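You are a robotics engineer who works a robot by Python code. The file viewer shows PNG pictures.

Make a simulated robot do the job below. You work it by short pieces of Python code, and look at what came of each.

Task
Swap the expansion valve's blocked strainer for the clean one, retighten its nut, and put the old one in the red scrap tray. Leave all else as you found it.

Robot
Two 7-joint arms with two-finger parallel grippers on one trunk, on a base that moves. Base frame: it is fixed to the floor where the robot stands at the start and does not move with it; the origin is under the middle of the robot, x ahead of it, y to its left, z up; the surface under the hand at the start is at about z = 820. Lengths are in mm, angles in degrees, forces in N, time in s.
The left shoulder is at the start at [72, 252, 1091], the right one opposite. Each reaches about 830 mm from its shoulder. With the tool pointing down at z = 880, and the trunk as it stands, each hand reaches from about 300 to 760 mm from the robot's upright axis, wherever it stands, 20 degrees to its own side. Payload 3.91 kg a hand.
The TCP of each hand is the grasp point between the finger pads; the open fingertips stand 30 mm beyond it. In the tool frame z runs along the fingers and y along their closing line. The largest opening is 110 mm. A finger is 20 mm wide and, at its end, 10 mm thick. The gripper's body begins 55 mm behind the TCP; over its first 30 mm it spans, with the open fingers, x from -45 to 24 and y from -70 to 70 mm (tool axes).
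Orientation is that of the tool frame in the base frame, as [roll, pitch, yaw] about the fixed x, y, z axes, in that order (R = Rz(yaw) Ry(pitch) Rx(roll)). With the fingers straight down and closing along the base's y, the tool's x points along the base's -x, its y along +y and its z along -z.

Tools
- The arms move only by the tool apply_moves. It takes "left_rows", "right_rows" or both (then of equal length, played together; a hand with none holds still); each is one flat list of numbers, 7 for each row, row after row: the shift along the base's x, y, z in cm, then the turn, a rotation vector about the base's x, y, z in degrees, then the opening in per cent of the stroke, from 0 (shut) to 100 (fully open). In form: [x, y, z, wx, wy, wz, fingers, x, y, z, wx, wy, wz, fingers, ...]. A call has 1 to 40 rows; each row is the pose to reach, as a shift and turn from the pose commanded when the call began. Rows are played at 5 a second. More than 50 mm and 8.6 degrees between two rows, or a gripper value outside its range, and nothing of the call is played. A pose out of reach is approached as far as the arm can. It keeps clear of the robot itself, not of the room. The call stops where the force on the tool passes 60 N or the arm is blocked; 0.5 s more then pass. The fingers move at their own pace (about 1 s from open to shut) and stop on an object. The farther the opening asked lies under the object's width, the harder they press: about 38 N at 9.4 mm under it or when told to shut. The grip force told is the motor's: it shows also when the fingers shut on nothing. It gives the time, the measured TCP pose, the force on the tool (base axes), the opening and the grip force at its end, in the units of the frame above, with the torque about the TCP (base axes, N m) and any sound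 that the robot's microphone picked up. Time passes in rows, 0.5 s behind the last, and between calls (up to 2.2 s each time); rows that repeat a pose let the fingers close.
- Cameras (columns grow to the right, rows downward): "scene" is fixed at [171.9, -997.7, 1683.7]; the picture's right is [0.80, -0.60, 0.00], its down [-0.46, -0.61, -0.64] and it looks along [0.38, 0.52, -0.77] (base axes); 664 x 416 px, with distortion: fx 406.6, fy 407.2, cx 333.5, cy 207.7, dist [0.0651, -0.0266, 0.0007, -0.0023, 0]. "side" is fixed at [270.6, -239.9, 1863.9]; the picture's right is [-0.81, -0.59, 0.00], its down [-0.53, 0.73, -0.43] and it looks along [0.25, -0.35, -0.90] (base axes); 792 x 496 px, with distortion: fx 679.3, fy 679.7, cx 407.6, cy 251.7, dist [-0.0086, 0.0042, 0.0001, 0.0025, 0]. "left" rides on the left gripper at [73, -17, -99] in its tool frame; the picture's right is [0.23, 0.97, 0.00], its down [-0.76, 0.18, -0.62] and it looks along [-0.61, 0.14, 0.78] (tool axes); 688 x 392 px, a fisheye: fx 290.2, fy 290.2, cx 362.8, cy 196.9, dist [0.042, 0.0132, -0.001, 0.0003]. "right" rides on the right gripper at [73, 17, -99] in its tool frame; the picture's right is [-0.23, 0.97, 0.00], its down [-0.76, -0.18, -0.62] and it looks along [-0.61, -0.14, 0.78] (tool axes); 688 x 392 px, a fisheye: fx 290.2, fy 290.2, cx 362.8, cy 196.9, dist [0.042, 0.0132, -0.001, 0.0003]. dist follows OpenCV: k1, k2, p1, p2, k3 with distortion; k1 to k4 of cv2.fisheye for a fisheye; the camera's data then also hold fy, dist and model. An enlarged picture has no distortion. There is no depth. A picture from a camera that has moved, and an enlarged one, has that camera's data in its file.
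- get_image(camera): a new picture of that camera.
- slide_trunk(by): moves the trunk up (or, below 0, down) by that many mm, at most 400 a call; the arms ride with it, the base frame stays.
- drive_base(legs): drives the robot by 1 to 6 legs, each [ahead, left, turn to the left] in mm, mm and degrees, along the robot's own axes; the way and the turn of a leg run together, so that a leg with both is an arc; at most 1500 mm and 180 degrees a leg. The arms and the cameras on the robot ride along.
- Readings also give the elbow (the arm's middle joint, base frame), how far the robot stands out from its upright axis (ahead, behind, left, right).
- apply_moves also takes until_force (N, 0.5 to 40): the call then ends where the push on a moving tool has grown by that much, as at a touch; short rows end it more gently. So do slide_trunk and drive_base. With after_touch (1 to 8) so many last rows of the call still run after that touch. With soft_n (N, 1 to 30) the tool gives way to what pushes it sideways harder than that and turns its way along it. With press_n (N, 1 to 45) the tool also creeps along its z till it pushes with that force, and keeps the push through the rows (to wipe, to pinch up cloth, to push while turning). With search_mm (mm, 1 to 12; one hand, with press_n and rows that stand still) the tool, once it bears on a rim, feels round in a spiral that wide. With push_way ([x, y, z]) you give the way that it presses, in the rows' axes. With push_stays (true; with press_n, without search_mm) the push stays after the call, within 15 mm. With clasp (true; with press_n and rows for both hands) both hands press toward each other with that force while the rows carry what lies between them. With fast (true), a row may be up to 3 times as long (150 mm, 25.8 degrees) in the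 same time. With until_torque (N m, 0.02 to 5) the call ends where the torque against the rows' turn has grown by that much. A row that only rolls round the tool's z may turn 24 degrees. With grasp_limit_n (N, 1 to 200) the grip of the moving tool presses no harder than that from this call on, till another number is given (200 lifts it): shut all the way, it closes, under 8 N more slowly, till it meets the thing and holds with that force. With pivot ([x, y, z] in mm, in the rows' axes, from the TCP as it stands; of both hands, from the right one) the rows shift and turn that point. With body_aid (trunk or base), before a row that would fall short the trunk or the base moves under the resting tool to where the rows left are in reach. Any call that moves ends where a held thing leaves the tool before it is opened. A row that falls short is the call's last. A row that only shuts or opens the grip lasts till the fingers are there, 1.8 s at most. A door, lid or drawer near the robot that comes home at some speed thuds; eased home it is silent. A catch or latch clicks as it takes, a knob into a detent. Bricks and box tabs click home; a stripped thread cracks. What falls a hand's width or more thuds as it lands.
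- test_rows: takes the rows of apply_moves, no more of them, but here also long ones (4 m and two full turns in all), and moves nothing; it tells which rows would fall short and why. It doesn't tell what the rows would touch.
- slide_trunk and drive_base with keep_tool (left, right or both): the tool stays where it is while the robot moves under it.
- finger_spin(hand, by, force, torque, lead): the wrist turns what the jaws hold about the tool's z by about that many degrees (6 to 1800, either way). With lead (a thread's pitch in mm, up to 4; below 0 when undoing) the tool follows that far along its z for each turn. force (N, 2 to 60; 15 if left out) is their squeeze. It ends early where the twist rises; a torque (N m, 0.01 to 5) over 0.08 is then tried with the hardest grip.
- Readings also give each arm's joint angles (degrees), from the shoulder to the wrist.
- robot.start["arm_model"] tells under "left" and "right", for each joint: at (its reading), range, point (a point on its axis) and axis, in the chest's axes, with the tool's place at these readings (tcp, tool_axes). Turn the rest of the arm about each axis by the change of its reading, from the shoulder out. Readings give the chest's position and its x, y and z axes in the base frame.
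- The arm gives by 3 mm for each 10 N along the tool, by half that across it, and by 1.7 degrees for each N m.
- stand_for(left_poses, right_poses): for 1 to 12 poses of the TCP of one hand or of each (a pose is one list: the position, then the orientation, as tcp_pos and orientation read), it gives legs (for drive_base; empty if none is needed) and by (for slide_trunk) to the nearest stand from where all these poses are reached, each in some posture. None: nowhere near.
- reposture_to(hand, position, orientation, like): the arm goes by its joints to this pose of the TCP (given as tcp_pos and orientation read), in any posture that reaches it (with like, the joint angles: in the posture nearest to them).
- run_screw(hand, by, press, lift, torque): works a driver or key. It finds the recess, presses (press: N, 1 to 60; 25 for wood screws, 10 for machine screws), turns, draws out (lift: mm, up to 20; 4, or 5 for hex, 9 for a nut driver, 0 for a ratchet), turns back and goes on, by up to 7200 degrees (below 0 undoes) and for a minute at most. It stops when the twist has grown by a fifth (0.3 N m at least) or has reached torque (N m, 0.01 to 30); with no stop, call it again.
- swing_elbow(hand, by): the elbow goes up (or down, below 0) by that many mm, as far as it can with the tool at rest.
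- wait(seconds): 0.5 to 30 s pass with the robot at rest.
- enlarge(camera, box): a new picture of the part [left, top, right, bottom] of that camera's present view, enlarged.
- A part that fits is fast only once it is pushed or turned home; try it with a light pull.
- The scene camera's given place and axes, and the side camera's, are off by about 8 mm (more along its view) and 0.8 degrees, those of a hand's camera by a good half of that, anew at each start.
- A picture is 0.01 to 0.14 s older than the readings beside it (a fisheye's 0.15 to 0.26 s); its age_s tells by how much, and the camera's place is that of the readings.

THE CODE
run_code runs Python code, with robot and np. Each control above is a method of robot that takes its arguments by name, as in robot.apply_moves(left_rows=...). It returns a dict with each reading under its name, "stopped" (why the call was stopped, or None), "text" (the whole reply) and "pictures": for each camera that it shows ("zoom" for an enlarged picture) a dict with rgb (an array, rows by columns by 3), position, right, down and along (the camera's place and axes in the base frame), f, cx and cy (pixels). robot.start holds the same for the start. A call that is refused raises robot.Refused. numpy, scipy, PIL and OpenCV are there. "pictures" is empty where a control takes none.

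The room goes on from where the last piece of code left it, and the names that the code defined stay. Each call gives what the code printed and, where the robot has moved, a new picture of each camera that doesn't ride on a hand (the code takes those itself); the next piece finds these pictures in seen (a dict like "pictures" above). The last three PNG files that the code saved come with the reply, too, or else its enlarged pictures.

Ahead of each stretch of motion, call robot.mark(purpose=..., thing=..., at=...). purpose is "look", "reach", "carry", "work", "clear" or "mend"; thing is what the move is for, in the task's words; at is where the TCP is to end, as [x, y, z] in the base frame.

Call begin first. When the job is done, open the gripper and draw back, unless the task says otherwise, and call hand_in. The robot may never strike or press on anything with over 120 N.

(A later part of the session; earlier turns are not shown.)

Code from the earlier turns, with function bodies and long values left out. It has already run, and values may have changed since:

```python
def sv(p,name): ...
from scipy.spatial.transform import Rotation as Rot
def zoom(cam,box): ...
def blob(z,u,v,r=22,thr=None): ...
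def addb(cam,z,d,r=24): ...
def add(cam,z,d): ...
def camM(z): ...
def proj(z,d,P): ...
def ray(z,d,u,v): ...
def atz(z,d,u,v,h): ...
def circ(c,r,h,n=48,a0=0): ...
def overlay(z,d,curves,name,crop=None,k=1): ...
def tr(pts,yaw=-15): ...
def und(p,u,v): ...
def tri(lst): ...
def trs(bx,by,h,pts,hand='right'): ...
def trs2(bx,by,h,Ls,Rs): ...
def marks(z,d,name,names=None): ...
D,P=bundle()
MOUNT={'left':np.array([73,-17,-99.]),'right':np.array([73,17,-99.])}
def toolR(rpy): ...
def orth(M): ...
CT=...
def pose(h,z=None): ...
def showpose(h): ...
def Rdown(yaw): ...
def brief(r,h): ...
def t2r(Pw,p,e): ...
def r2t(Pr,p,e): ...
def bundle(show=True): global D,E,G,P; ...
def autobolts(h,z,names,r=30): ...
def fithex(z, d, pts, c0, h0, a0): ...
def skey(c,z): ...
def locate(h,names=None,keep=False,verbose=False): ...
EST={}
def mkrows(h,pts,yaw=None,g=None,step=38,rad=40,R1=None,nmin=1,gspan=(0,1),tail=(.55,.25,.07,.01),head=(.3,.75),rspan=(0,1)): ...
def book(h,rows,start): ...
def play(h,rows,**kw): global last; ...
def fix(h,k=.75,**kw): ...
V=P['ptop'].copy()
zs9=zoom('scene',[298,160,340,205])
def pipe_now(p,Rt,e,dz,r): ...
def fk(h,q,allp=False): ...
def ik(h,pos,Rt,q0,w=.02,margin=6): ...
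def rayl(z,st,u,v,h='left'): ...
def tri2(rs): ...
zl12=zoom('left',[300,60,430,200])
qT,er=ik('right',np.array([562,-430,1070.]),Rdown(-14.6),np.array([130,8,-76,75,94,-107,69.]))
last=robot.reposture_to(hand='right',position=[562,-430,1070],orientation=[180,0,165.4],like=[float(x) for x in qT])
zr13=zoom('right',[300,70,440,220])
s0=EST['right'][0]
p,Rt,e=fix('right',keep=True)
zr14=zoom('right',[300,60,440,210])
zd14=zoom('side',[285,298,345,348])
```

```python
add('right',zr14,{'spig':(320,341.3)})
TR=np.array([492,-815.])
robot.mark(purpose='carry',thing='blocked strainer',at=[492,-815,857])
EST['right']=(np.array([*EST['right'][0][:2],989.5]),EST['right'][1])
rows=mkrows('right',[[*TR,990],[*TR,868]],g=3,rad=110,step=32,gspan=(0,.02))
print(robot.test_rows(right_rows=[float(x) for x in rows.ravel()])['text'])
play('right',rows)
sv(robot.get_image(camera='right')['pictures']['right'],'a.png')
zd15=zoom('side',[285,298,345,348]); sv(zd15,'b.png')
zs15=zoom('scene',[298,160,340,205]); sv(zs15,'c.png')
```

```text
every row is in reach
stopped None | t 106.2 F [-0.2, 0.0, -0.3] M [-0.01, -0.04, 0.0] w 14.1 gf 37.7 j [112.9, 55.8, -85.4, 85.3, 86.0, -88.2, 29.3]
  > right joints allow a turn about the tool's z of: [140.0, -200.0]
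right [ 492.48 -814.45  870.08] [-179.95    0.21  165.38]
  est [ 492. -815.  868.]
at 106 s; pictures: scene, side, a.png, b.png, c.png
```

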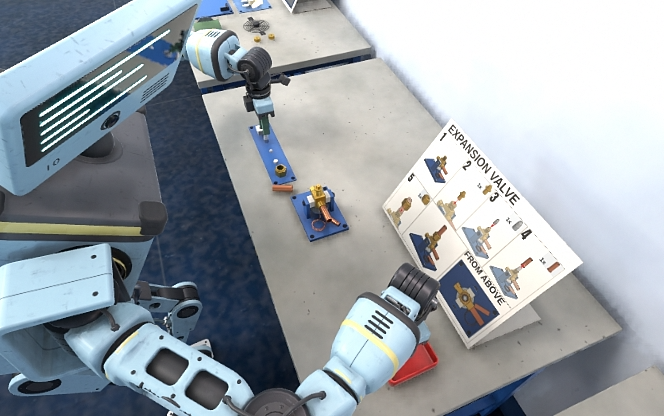

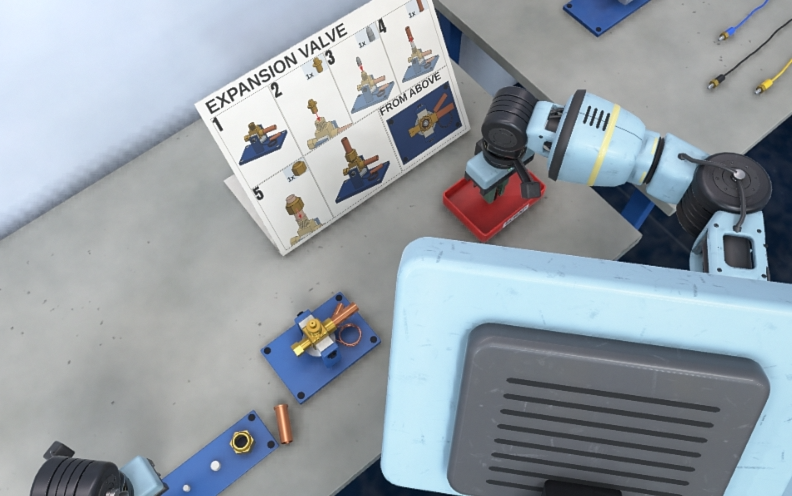

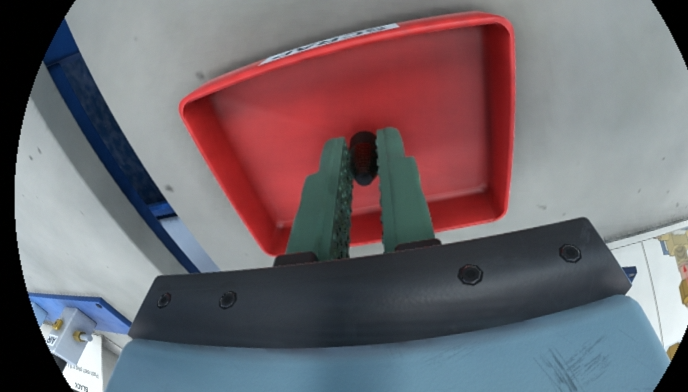

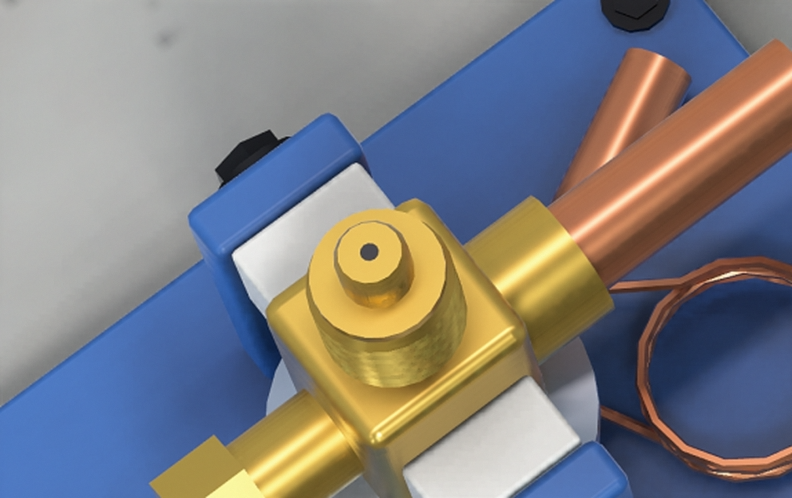

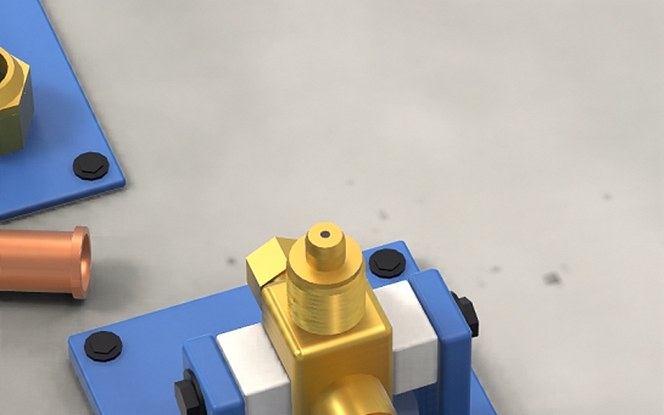

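```python
add('side',zd15,{'spig':(369,252)}); add('scene',zs15,{'spig':(325,234.3)})
play('right',[[0,0,-.3*k,0,0,0,3] for k in range(1,7)],until_force=2.5)
robot.mark(purpose='clear',thing='blocked strainer',at=[400,-780,980])
play('right',[[0,0,0,0,0,0,32]])
pic=robot.get_image(camera='right')['pictures']['right']; sv(pic,'a.png')
def fpix(h,pos,Rt,X):
    q=CT[h]@(Rt.T@(np.array(X)-pos)-MOUNT[h]); th=np.arctan2(np.hypot(*q[:2]),q[2]); d=pic['dist']
    r=th*(1+d[0]*th**2+d[1]*th**4+d[2]*th**6+d[3]*th**8)*pic['f']
    return np.round(np.array([pic['cx'],pic['cy']])+r*q[:2]/np.hypot(*q[:2]))
qn=np.array(last['right_joint angles']); sc=np.array([171.9,-997.7,1683.7]); w=np.array([565,-428,935])-sc; w/=np.linalg.norm(w)
for pos,yaw in [((492,-815,860),-14.6),((400,-780,980),15),((430,-790,960),20),((430,-790,960),30),((400,-760,960),20),((380,-740,960),15),((450,-800,960),25)]:
    pos=np.array(pos,float); q,er=ik('right',pos,Rdown(yaw),qn); pts=fk('right',q,True)[2]
    seg=[pts[3]+(pts[5]-pts[3])*s for s in np.linspace(0,1,6)]
    print(pos,yaw,fpix('right',pos,Rdown(yaw),[565,-428,935]),fpix('right',pos,Rdown(yaw),[565,-428,990]),np.round([np.linalg.norm(np.cross(x-sc,w)) for x in seg]),np.round(q))
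bundle()
```

```text
stopped stopped in row 5 (right hand): the force on the tool changed by as much as was asked; the commanded pose now lies on the row's line, as far along as the tool got | t 107.6 F [0.4, 0.0, -0.4] M [0.03, 0.0, 0.04] w 14.1 gf 38.2 j [114.5, 55.7, -88.6, 85.1, 87.0, -86.2, 29.3]
  > right joints allow a turn about the tool's z of: [140.0, -200.0]
  > stopped in row 5 (right hand): the force on the tool changed by as much as was asked; the commanded pose now lies on the row's line, as far along as the tool got
right [ 491.9  -815.47  858.17] [179.94   0.15 165.36]
  est [ 491.9  -815.47  858.17]
stopped None | t 108.2 F [0.2, -0.6, -0.4] M [0.01, 0.05, -0.01] w 35.1 gf 0.1 j [114.5, 55.7, -88.6, 85.1, 87.0, -86.2, 29.3]
  > left_mean force: [-0.13, 0.07, 0.01]
  > right_mean force: [0.3, -0.4, 0.1]
  > right joints allow a turn about the tool's z of: [140.0, -200.0]
right [ 491.91 -815.47  858.18] [179.94   0.15 165.36]
  est [ 491.9  -815.47  858.17]
[ 492. -815.  860.] -14.6 [905. 130.] [969. 177.] [334. 300. 272. 253. 243. 245.] [115.  56. -89.  85.  87. -86.  29.]
[ 400. -780.  980.] 15 [633. 280.] [655. 316.] [363. 310. 260. 212. 170. 138.] [ 125.   68.  -82.  109.   96. -101.   11.]
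[ 430. -790.  960.] 20 [639. 293.] [661. 331.] [350. 301. 255. 213. 180. 160.] [123.  65. -84. 102.  93. -98.   3.]
[ 430. -790.  960.] 30 [596. 322.] [613. 359.] [350. 301. 255. 213. 180. 160.] [123.  65. -84. 102.  93. -98.  -7.]
[ 400. -760.  960.] 20 [610. 309.] [630. 348.] [363. 311. 261. 213. 170. 134.] [123.  68. -83. 112.  95. -98.  10.]
[ 380. -740.  960.] 15 [612. 306.] [632. 345.] [369. 317. 265. 215. 166. 122.] [123.  69. -83. 118.  96. -98.  20.]
[ 450. -800.  960.] 25 [632. 299.] [653. 336.] [338. 290. 247. 210. 184. 172.] [123.  62. -84.  97.  92. -98.  -5.]
cost 45.213099924967494 247 G [ 9.73  0.66 29.92]
scene [-0.68 -0.71 -5.76  0.55 -0.83  0.46]
side [ 9.85  0.67 -6.72  0.05 -0.18 -0.23]
left [-0.47 -3.63 -5.04  0.04  0.07 -0.27]
right [-0.53  0.57  6.64  0.08  0.02  0.79]
hole [613.8 -47.3 839.7]
otip [ 565.3 -428.7  955.5]
pegB [ 575.8 -192.8  829.3]
pegS [ 588.5 -144.3  828.8]
ptop [ 565.8 -428.5  979. ]
sFL [646.9 -23.9 823.2]
sFR [ 580.4 -277.9  823.2]
sNL [596.4 -10.7 823.2]
sNR [ 530.  -264.7  823.1]
spig [ 565.9 -428.5  932.8]
tip [601.  -95.9 853.6]
vFL [ 628.5 -371.3  829.2]
vFR [ 592.4 -508.9  829.2]
vNL [ 539.3 -348.   829.2]
vNR [ 503.3 -485.7  829.1]
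[356.3, -50.6, 1279.2] left [ 0.52  0.43  0.47  0.01 -0.03 -0.  ]
[262.5, -411.5, 1225.1] right [-0.3   0.1   0.32  0.09  0.    0.02]
[376.8, -438.7, 1279.2] left [-0.19  0.71  0.32 -0.05  0.   -0.07]
[192.4, -763.7, 1226.1] right [ 0.37  0.63 -0.53 -0.    0.02  0.01]
[490.8, -426.3, 1122.5] left [ 1.22 -0.37 -0.06 -0.12  0.11 -0.11]
[641.3, -430.0, 1050.0] left [-0.13 -0.74 -0.36 -0.07 -0.07 -0.05]
[579.6, -353.9, 1124.2] left [ 1.05  0.04 -0.04 -0.12  0.06 -0.05]
[192.4, -763.6, 1226.2] right [ 0.13 -0.42  0.02 -0.06  0.05 -0.01]
[635.6, -404.2, 1051.2] left [ 0.76 -0.64  1.   -0.03  0.07  0.56]
[624.5, -382.4, 1126.3] left [-0.27 -0.18 -1.52 -0.12  0.02 -0.11]
[638.8, -242.1, 964.8] left [-0.42 -1.11  2.87 -0.14 -0.11  0.26]
[638.2, -243.6, 956.1] left [-0.41  0.62 -0.49  0.01  0.06 -0.12]
[641.2, -430.9, 1119.1] left [-0.84 -0.32  1.45  0.05  0.   -0.09]
[676.6, -97.6, 996.1] left [ 0.41  0.55  0.3  -0.02  0.05 -0.11]
[497.4, -395.4, 1169.9] right [-1.02 -0.29 -0.63 -0.06  0.15 -0.04]
[498.6, -394.2, 1062.2] right [-0.07  1.02 -1.62  0.01 -0.08  0.01]
[499.8, -393.5, 1088.5] right [-0.4   0.15 -1.65  0.02 -0.03  0.05]
at 108 s; pictures: scene, side, a.png
```

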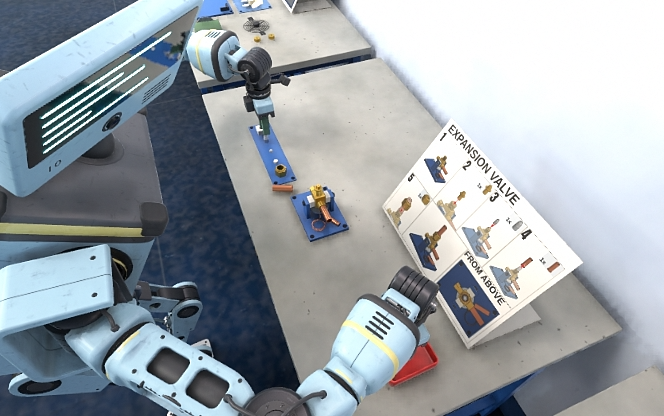

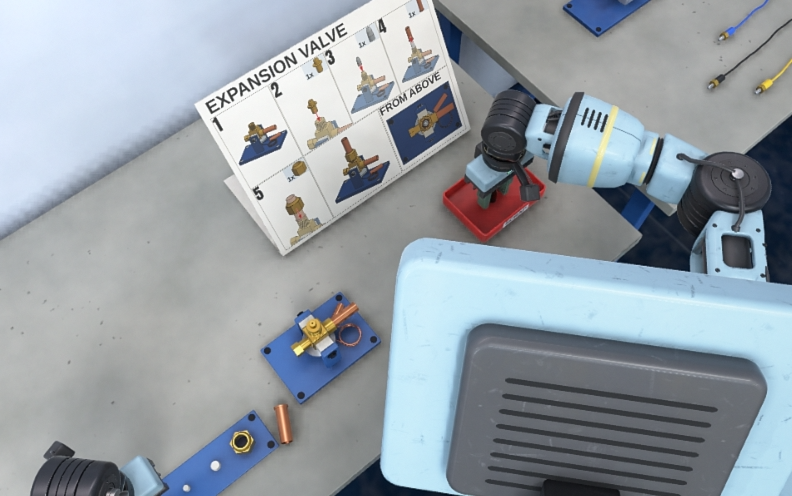

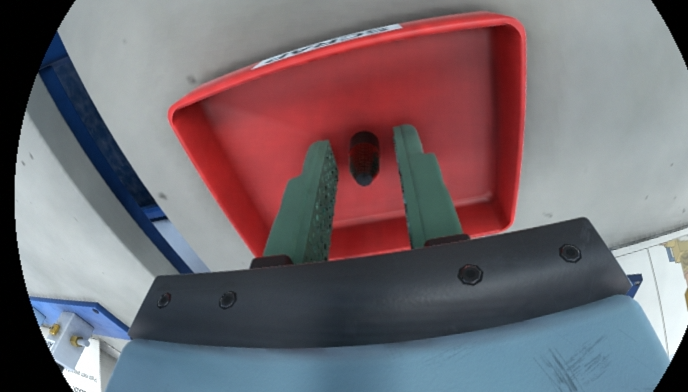

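```python
s0=EST['right'][0]
print(fpix('right',np.array([405,-790,1000.]),Rdown(10),[565,-428,935]),fpix('right',np.array([405,-790,1000.]),Rdown(10),[565,-428,990]))
robot.mark(purpose='clear',thing='blocked strainer',at=[405,-790,1000])
play('right',mkrows('right',[[s0[0],s0[1],950],[405,-790,1000]],10,rad=50,step=32,rspan=(.3,1),tail=(.55,.2)))
T=P['tip'].copy(); V=P['ptop'].copy(); SP=P['spig'].copy()
robot.mark(purpose='reach',thing='clean strainer',at=[float(T[0]),float(T[1]),858])
fix('left',k=1)
play('left',mkrows('left',[[T[0],T[1],858.5]],g=22,step=14,tail=(.5,.15,.02)))
p,Rt,e=fix('left',k=1,keep=True)
z=zoom('left',[300,80,430,220]); overlay(z,D['left'],[t2r(circ(T,3.4,T[2]),p,e),t2r(circ(T,7.7,822.7),p,e)],'a.png',None,1.5)
sv(robot.get_image(camera='right')['pictures']['right'],'b.png')
stR=fix('right',k=1,verbose=True)
```

```text
[651. 248.] [676. 282.]
stopped None | t 110.5 F [0.5, 0.2, 0.0] M [0.0, -0.01, 0.04] w 35.1 gf 0.0 j [127.1, 67.6, -80.8, 105.9, 96.8, -103.9, 14.3]
  > right joints allow a turn about the tool's z of: [150.0, -180.0]
right [ 403.85 -790.21 1000.74] [ 179.99    0.12 -169.84]
  est [ 405. -790. 1000.]
locate left 4 cost 2.2 e [ 1.21  0.31 -0.79 -0.01 -0.03 -0.11] true tcp [602.31 -95.2  896.6 ] tips [602.33 -95.23 866.6 ]
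  true rpy [179.97  -0.05 -14.71] est [602.31 -95.2  896.6 ]
stopped None | t 112.1 F [0.2, 0.0, -0.7] M [0.02, -0.01, 0.01] w 25.9 gf 0.0 j [115.9, 62.9, -91.7, 108.2, -93.7, 85.2, 45.6]
  > left joints allow a turn about the tool's z of: [210.0, -120.0]
left [599.46 -97.36 859.41] [179.92  -0.01 -14.63]
  est [601.01 -95.92 858.5 ]
locate left 4 cost 2.1 e [ 0.83  1.18  0.09  0.04 -0.02 -0.1 ] true tcp [600.29 -96.18 859.5 ] tips [600.29 -96.2  829.5 ]
  true rpy [179.97  -0.02 -14.72] est [600.29 -96.18 859.5 ]
   vNL area 6.08 d [139.4 -54.2]
   vNR area 1.08 d [-3.3 -2.9]
   vFR area 1.11 d [-4.2 -5.6]
   sFR area 1.03 d [-7.3 -2.8]
locate right 3 cost 1.3 e [ 0.19 -0.56  0.5   0.08 -0.08  0.08] true tcp [ 403.47 -791.14 1001.  ] tips [ 403.56 -791.08  971.  ]
  true rpy [ 179.91    0.18 -169.84] est [ 403.47 -791.14 1001.  ]
at 112 s; pictures: scene, side, a.png, b.png
```

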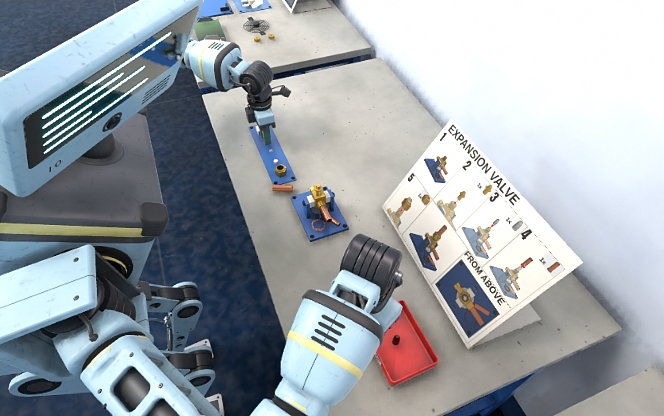

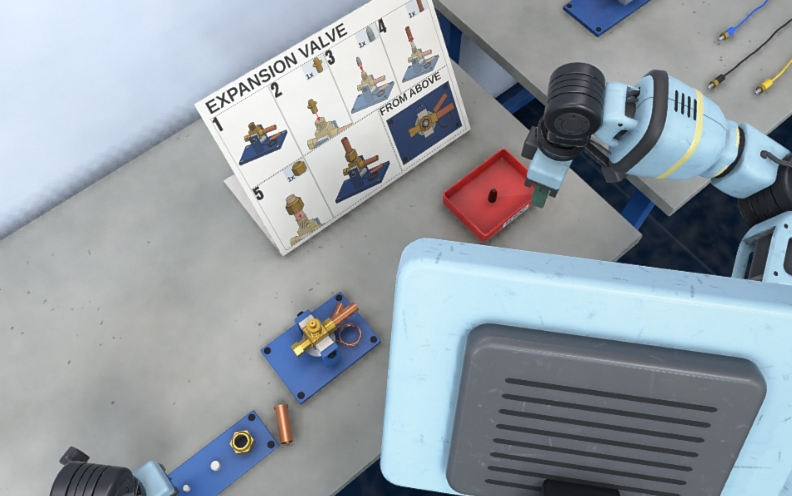

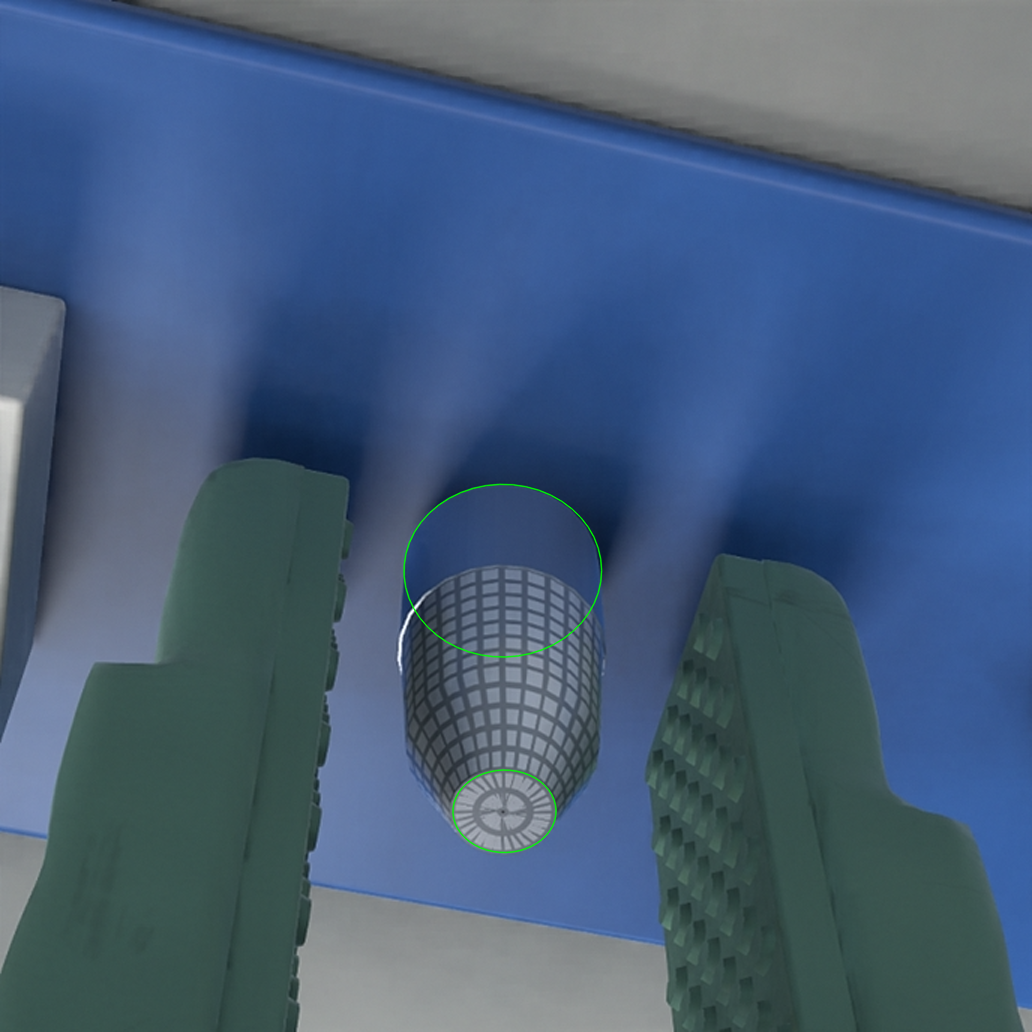

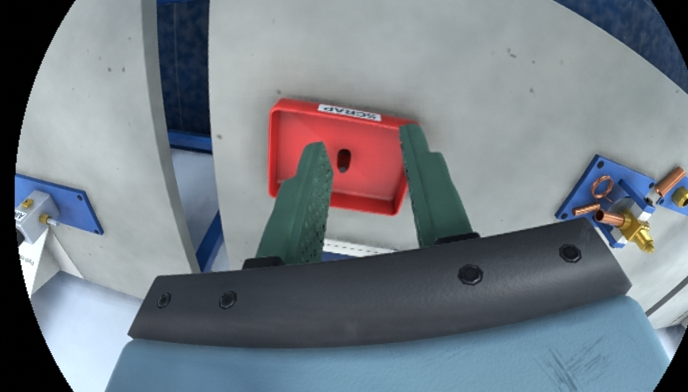

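```python
play('left',[[.04,.02,0,0,0,0,6]])
p,Rt,e=fix('left',k=1); STRG=(p+e[:3],Rot.from_rotvec(np.radians(e[3:])).as_matrix()@Rt)
zl_sg=zoom('left',[300,80,430,220])
robot.mark(purpose='carry',thing='clean strainer',at=[float(SP[0]),float(SP[1]),960.5])
s0=EST['left'][0].copy(); off=s0[:2]-T[:2]; print('off',off)
play('left',mkrows('left',[[s0[0],s0[1],s0[2]+14]],step=5,tail=()),until_force=20)
assert last['stopped'] is None
rows=mkrows('left',[[s0[0],s0[1]-30,985],[*(SP[:2]+off),1020],[*(SP[:2]+off),979]],rad=[80,35],step=30)
print(np.round(EST['left'][0]+rows[:,:3]*10)[-9:])
play('left',rows)
p,Rt,e=fix('left',k=1,keep=True,verbose=True)
def held(Gp,X,p,Rt): return p+((np.atleast_2d(X)-Gp[0])@Gp[1])@Rt.T
bot=r2t(held(STRG,[T[0],T[1],822.7],p,Rt),p,e)[0]; print('bottom',bot,'spig',SP)
z=zoom('left',[300,80,430,220]); overlay(z,D['left'],[held(STRG,circ(T,3.4,T[2]),p,Rt),held(STRG,circ(T,7.6,822.7),p,Rt),t2r(circ(SP,10,924.6),p,e)],'a.png',None,1.5)
zs=zoom('scene',[302,170,336,200]); overlay(zs,D['scene'],[circ(bot,7.6,bot[2]),circ(SP,10,924.6)],'b.png',None,1.5)
stR=locate('right')
zr=zoom('right',[620,215,686,281]); overlay(zr,D['right'],[t2r(c,stR[0],stR[2]) for c in (circ(bot,7.6,bot[2]),circ(SP,10,924.6),circ(SP,4.5,SP[2]))],'c.png',None,1.5)
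```

```text
stopped None | t 112.7 F [0.2, 0.5, 2.1] M [0.04, 0.01, 0.0] w 14.1 gf 31.3 j [115.9, 63.0, -91.7, 108.1, -93.7, 85.1, 45.5]
  > left joints allow a turn about the tool's z of: [210.0, -120.0]
left [600.88 -96.56 858.91] [179.98  -0.07 -14.64]
  est [600.69 -95.98 859.5 ]
locate left 4 cost 1.9 e [-1.19  0.77  0.05 -0.01  0.03 -0.08] true tcp [599.69 -95.79 858.97] tips [599.71 -95.81 828.97]
  true rpy [179.97  -0.05 -14.72] est [599.69 -95.79 858.97]
off [-1.32470391  0.13086389]
stopped None | t 113.9 F [-0.2, 0.5, -0.4] M [0.01, 0.0, 0.04] w 14.1 gf 31.8 j [117.0, 63.0, -90.7, 108.3, -92.6, 86.9, 45.5]
  > left joints allow a turn about the tool's z of: [210.0, -120.0]
left [601.07 -96.9  873.63] [-180.     -0.05  -14.66]
  est [599.69 -95.79 872.97]
[[ 578. -315. 1007.]
 [ 574. -344. 1010.]
 [ 571. -372. 1013.]
 [ 568. -401. 1016.]
 [ 565. -425. 1004.]
 [ 565. -428.  989.]
 [ 565. -428.  981.]
 [ 565. -428.  979.]
 [ 565. -428.  979.]]
stopped None | t 117.9 F [0.1, 0.9, -0.1] M [-0.03, -0.06, -0.01] w 14.1 gf 31.1 j [127.5, 10.5, -87.0, 79.4, -83.8, 95.4, 69.5]
  > left joints allow a turn about the tool's z of: [240.0, -100.0]
left [ 566.11 -429.35  978.34] [179.78  -0.02 -14.66]
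  est [ 564.61 -428.34  979.  ]
   vNL area 1.07 d [11.5 -2. ]
   vNR area 1.07 d [ 8.3 -1.8]
   vFL area 1.01 d [11.7  0.1]
   vFR area 1.05 d [ 9.8 -2.1]
   sNL area 0.53 d [8.5 3.1]
   sNR area 1.1 d [14.1 -1.7]
   sFL area 1.0 d [7.4 0.6]
   sFR area 1.05 d [13.2 -1.4]
locate left 7 cost 2.2 e [-0.03  0.5   0.47  0.17 -0.03 -0.03] true tcp [ 566.09 -428.85  978.8 ] tips [ 566.08 -428.88  948.8 ]
  true rpy [179.95  -0.01 -14.69] est [ 566.09 -428.85  978.8 ]
bottom [ 567.38351444 -428.98846763  942.53650757] spig [ 565.93646909 -428.47000825  932.81169079]
locate right 3 cost 1.2 e [ 0.18 -0.57  0.43  0.08 -0.08  0.08] true tcp [ 403.48 -791.15 1001.04] tips [ 403.56 -791.08  971.04]
at 118 s; pictures: scene, side, a.png, b.png, c.png
```

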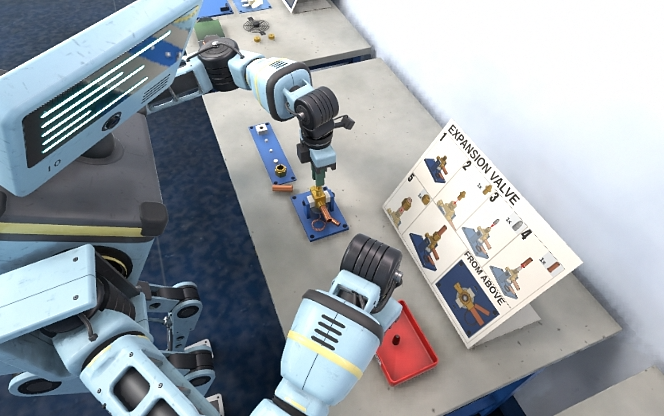

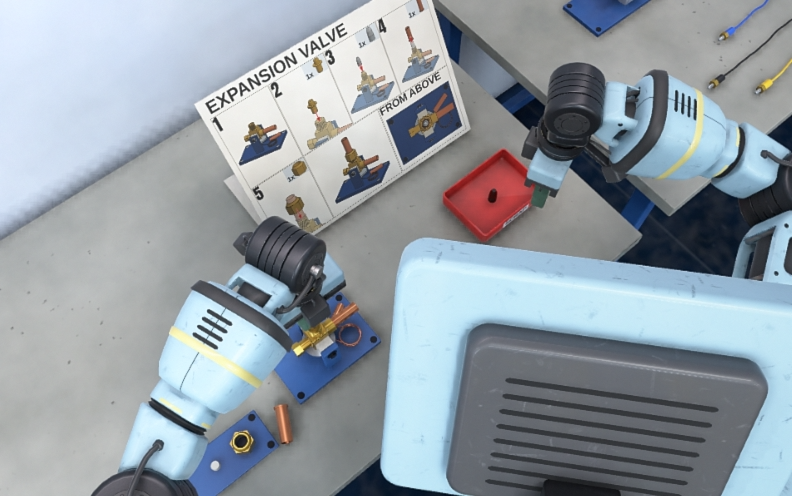

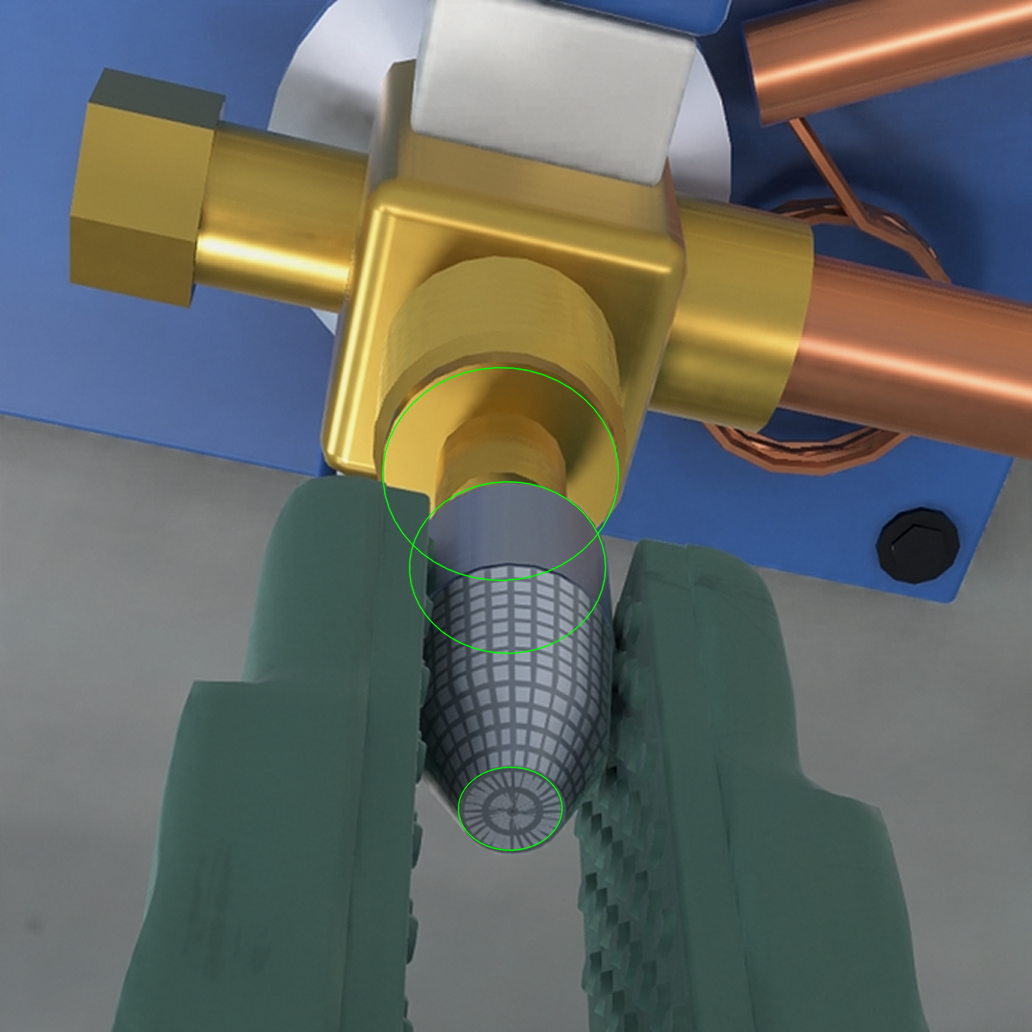

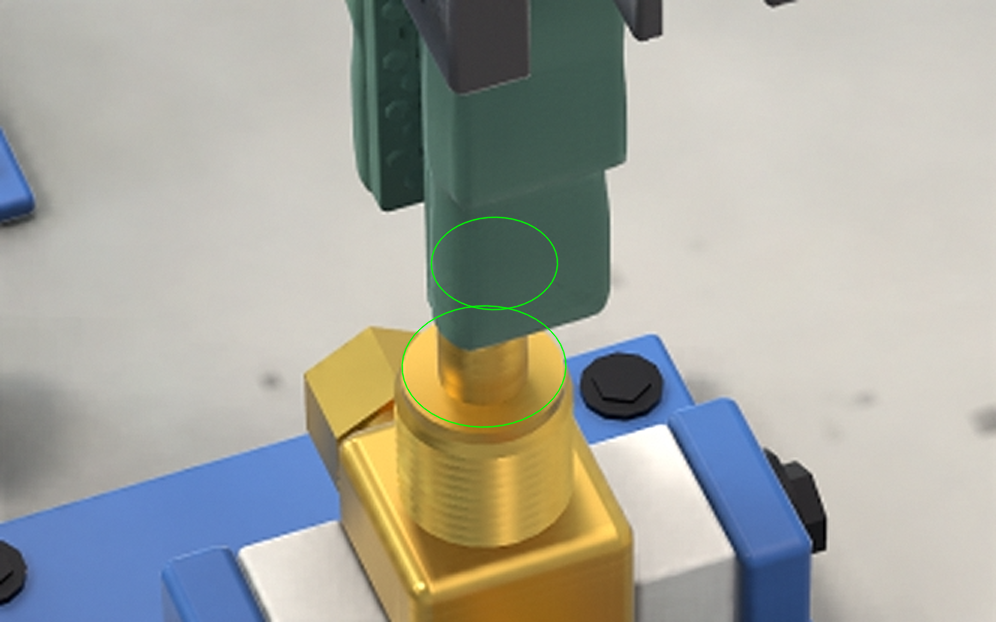

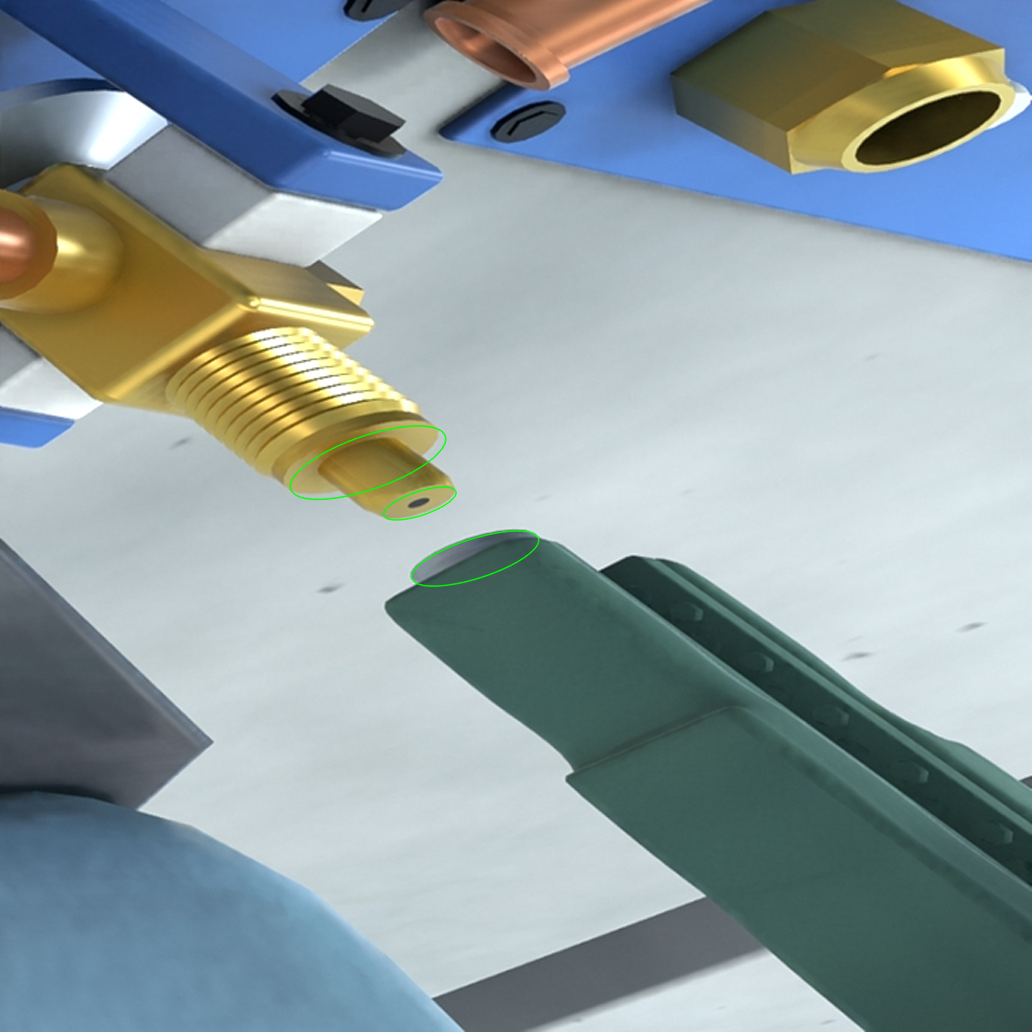

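```python
def strbot():
    p,Rt,e=fix('left',k=1); b=r2t(held(STRG,[T[0],T[1],822.7],p,Rt),p,e)[0]; print('bottom',np.round(b,2),'err',np.round(b[:2]-SP[:2],2)); return b
d=np.r_[(SP[:2]-bot[:2])*.9,-7.5]
play('left',[list(d*f/10)+[0,0,0,6] for f in (.3,.7,.93,1)])
bot=strbot()
stR=locate('right')
zr=zoom('right',[630,230,675,275]); overlay(zr,D['right'],[t2r(c,stR[0],stR[2]) for c in (circ(SP,7.6,bot[2]),circ(SP,10,924.3))],'c.png',None,1.5)
```

```text
stopped None | t 118.9 F [0.1, -0.9, -0.5] M [0.0, 0.03, 0.03] w 14.1 gf 31.2 j [126.9, 10.6, -87.4, 79.9, -84.4, 94.8, 69.8]
  > left joints allow a turn about the tool's z of: [240.0, -100.0]
left [ 565.23 -428.77  971.06] [-179.95   -0.02  -14.6 ]
  est [ 564.79 -428.39  971.3 ]
locate left 6 cost 1.6 e [ 0.35  0.05  1.05 -0.01 -0.   -0.1 ] true tcp [ 565.58 -428.72  972.11] tips [ 565.6  -428.7   942.11]
  true rpy [-179.96   -0.03  -14.7 ] est [ 565.58 -428.72  972.11]
bottom [ 566.9  -428.8   935.84] err [ 0.97 -0.33]
locate right 3 cost 1.1 e [ 0.18 -0.45  0.49  0.08 -0.08  0.08] true tcp [ 403.46 -791.13 1000.99] tips [ 403.54 -791.06  970.99]
at 119 s; pictures: scene, side, c.png
```

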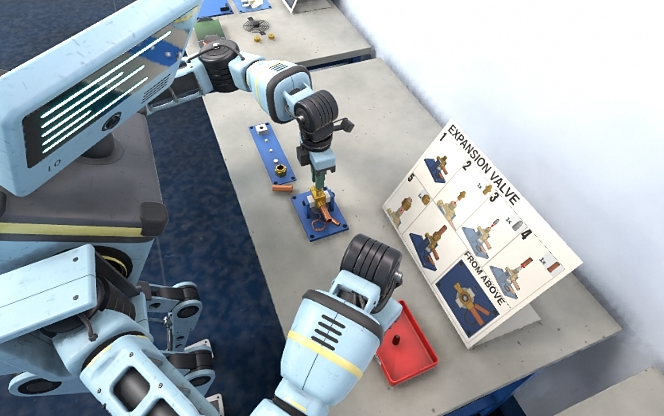

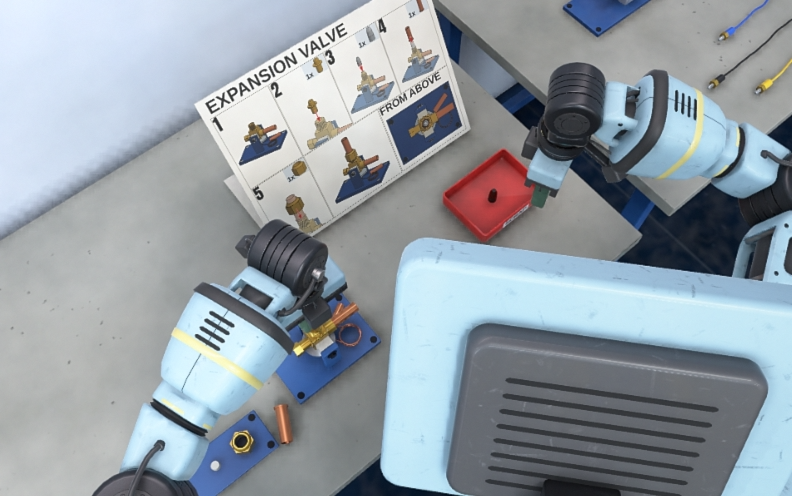

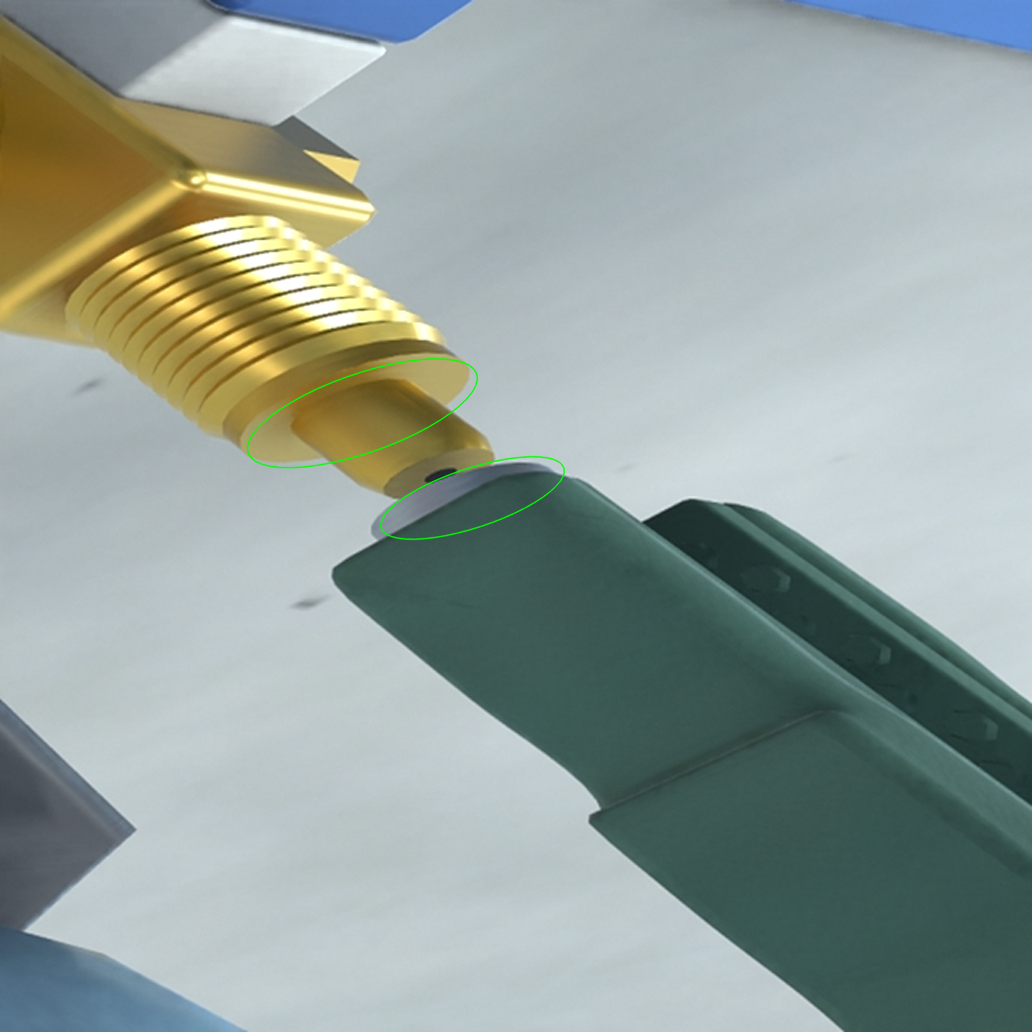

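```python
robot.mark(purpose='work',thing='clean strainer',at=[564.6,-428.4,960.5])
rows=[[-.075*min(1,k/1.),.025*min(1,k/1.),-z_/10,0,0,0,6] for k,z_ in enumerate([.5,1.5,3,4.5,6,7.5,9,10.5,12,13.5,15],1)]
play('left',rows,until_force=6)
bot=strbot()
stR=locate('right')
zr=zoom('right',[630,230,675,275]); overlay(zr,D['right'],[t2r(c,stR[0],stR[2]) for c in (circ(SP,10,924.3),)],'c.png',None,1.5)
z=zoom('left',[300,80,430,220]); p,Rt=pose('left',z); overlay(z,D['left'],[held(STRG,circ(T,3.4,T[2]),p,Rt),held(STRG,circ(T,7.6,822.7),p,Rt)],'a.png',None,1.5)
```

```text
stopped stopped in row 11 (left hand): the force on the tool changed by as much as was asked; the commanded pose now lies on the row's line, as far along as the tool got | t 121.8 F [0.1, -0.5, 0.5] M [-0.01, -0.01, 0.01] w 14.1 gf 31.5 j [125.9, 10.9, -87.9, 80.8, -85.1, 93.9, 70.3]
  > left joints allow a turn about the tool's z of: [240.0, -100.0]
  > stopped in row 11 (left hand): the force on the tool changed by as much as was asked; the commanded pose now lies on the row's line, as far along as the tool got
left [ 563.81 -427.7   959.99] [179.91  -0.11 -14.64]
  est [ 563.81 -427.7   959.99]
locate left 6 cost 0.8 e [-0.06 -0.54 -0.11  0.03  0.03 -0.05] true tcp [ 563.75 -428.24  959.88] tips [ 563.78 -428.29  929.88]
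  true rpy [179.93  -0.07 -14.69] est [ 563.75 -428.24  959.88]
bottom [ 565.08 -428.4   923.61] err [-0.85  0.07]
locate right 3 cost 1.2 e [ 0.23 -0.7   0.31  0.08 -0.08  0.08] true tcp [ 403.5  -791.28 1000.81] tips [ 403.58 -791.21  970.81]
at 122 s; pictures: scene, side, c.png, a.png
```

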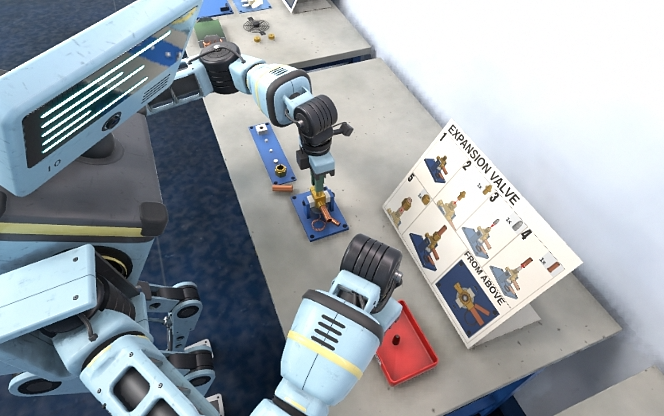

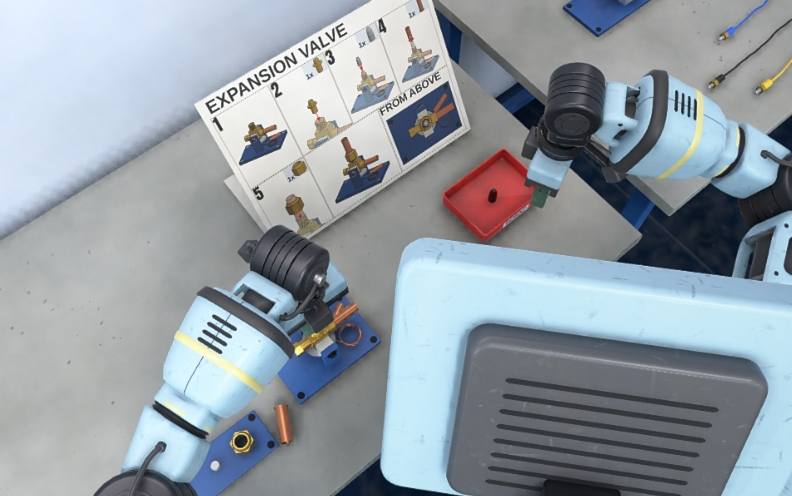

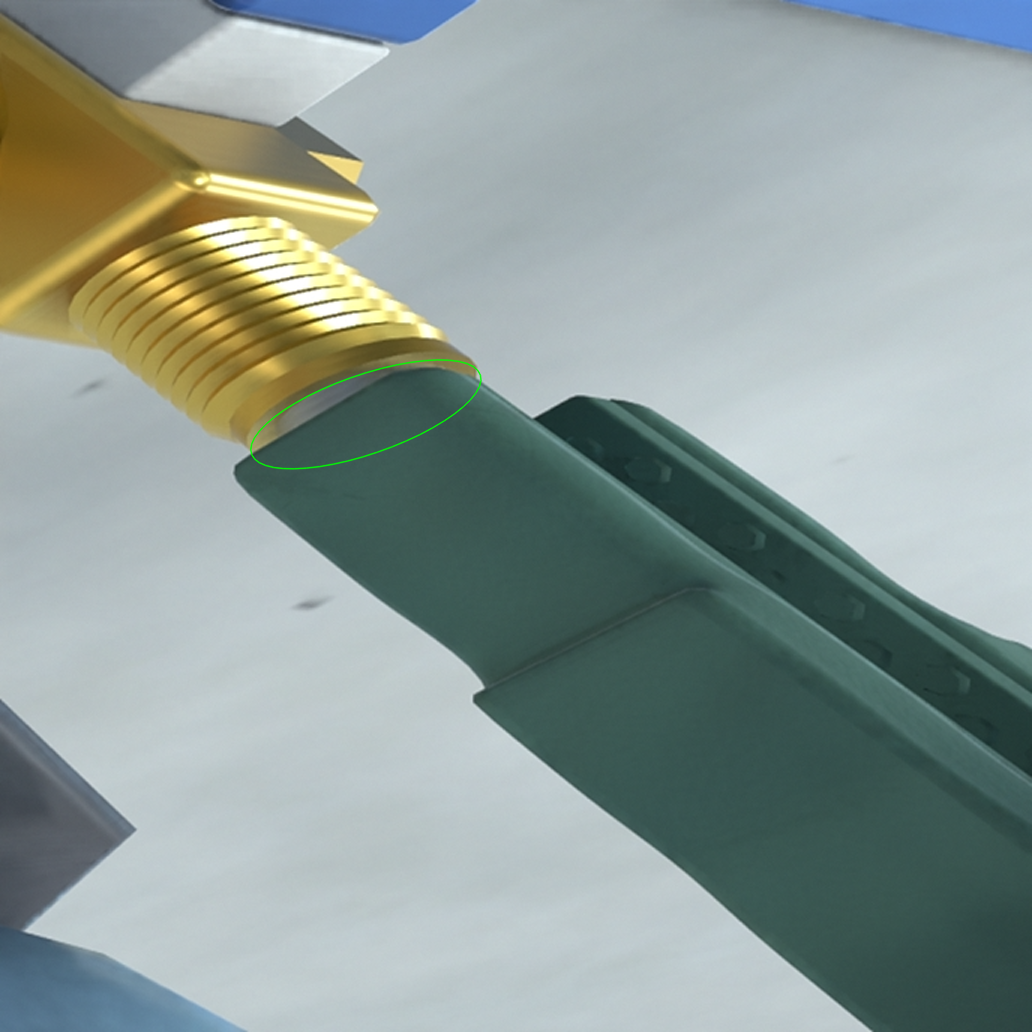

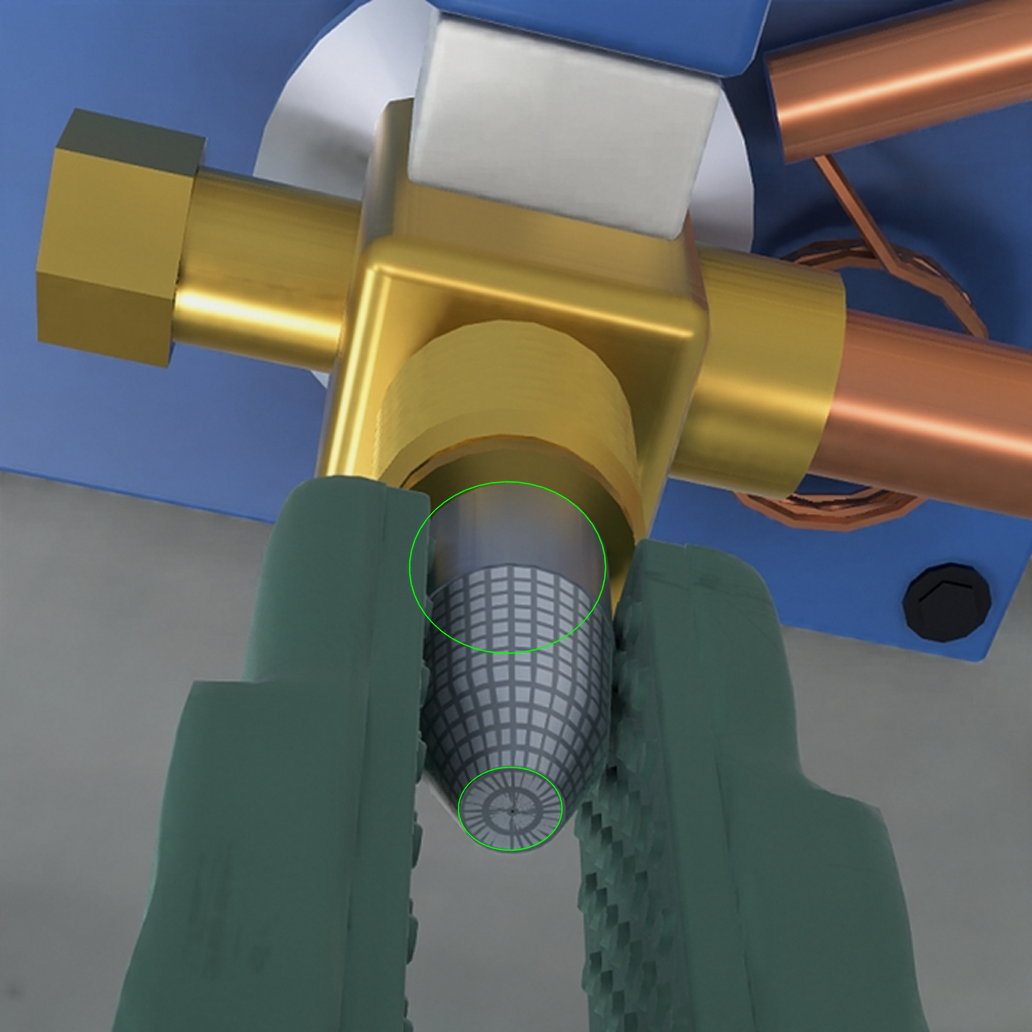

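```python
play('left',[[.06,-.01,0,0,0,0,6]]*5,press_n=14)
bot=strbot()
print(last['text'][-400:])
```

```text
stopped None | t 123.0 F [0.0, -0.4, 13.3] M [0.03, -0.01, -0.01] w 14.1 gf 31.0 j [125.8, 11.1, -87.8, 81.0, -85.4, 93.6, 70.3]
  > left_mean force: [-0.49, -0.4, 14.5]
  > right_mean force: [-0.41, 0.21, 0.05]
  > left joints allow a turn about the tool's z of: [240.0, -100.0]
left [ 563.93 -428.13  960.49] [179.66  -0.24 -14.59]
  est [ 564.35 -428.34  959.88]
locate left 6 cost 1.4 e [-0.18  0.05 -0.73  0.02  0.   -0.12] true tcp [ 563.75 -428.08  959.76] tips [ 563.83 -428.27  929.76]
  true rpy [179.68  -0.24 -14.71] est [ 563.75 -428.08  959.76]
bottom [ 565.15 -428.41  923.5 ] err [-0.79  0.06]
7.7, -80.9, 106.0, 96.7, -103.8, 14.3]
right_elbow: [122.5, -886.6, 1115.5]
left joints allow a turn about the tool's z of: [240.0, -100.0]
trunk travel left (down, up): [-357.0, 157.0]
robot x, y, heading: [47.4, -298.2, -14.7]
stands out: [635.0, 305.0, 350.0, 619.0]
chest position: [96.8, -312.5, 1104.0]
chest axes: [[0.8355, -0.2202, -0.5035], [0.2549, 0.967, 0.0001], [0.4868, -0.1284, 0.864]]
at 123 s; pictures: scene, side, 450_zoom.png, 451_zoom.png, 452_zoom.png
```

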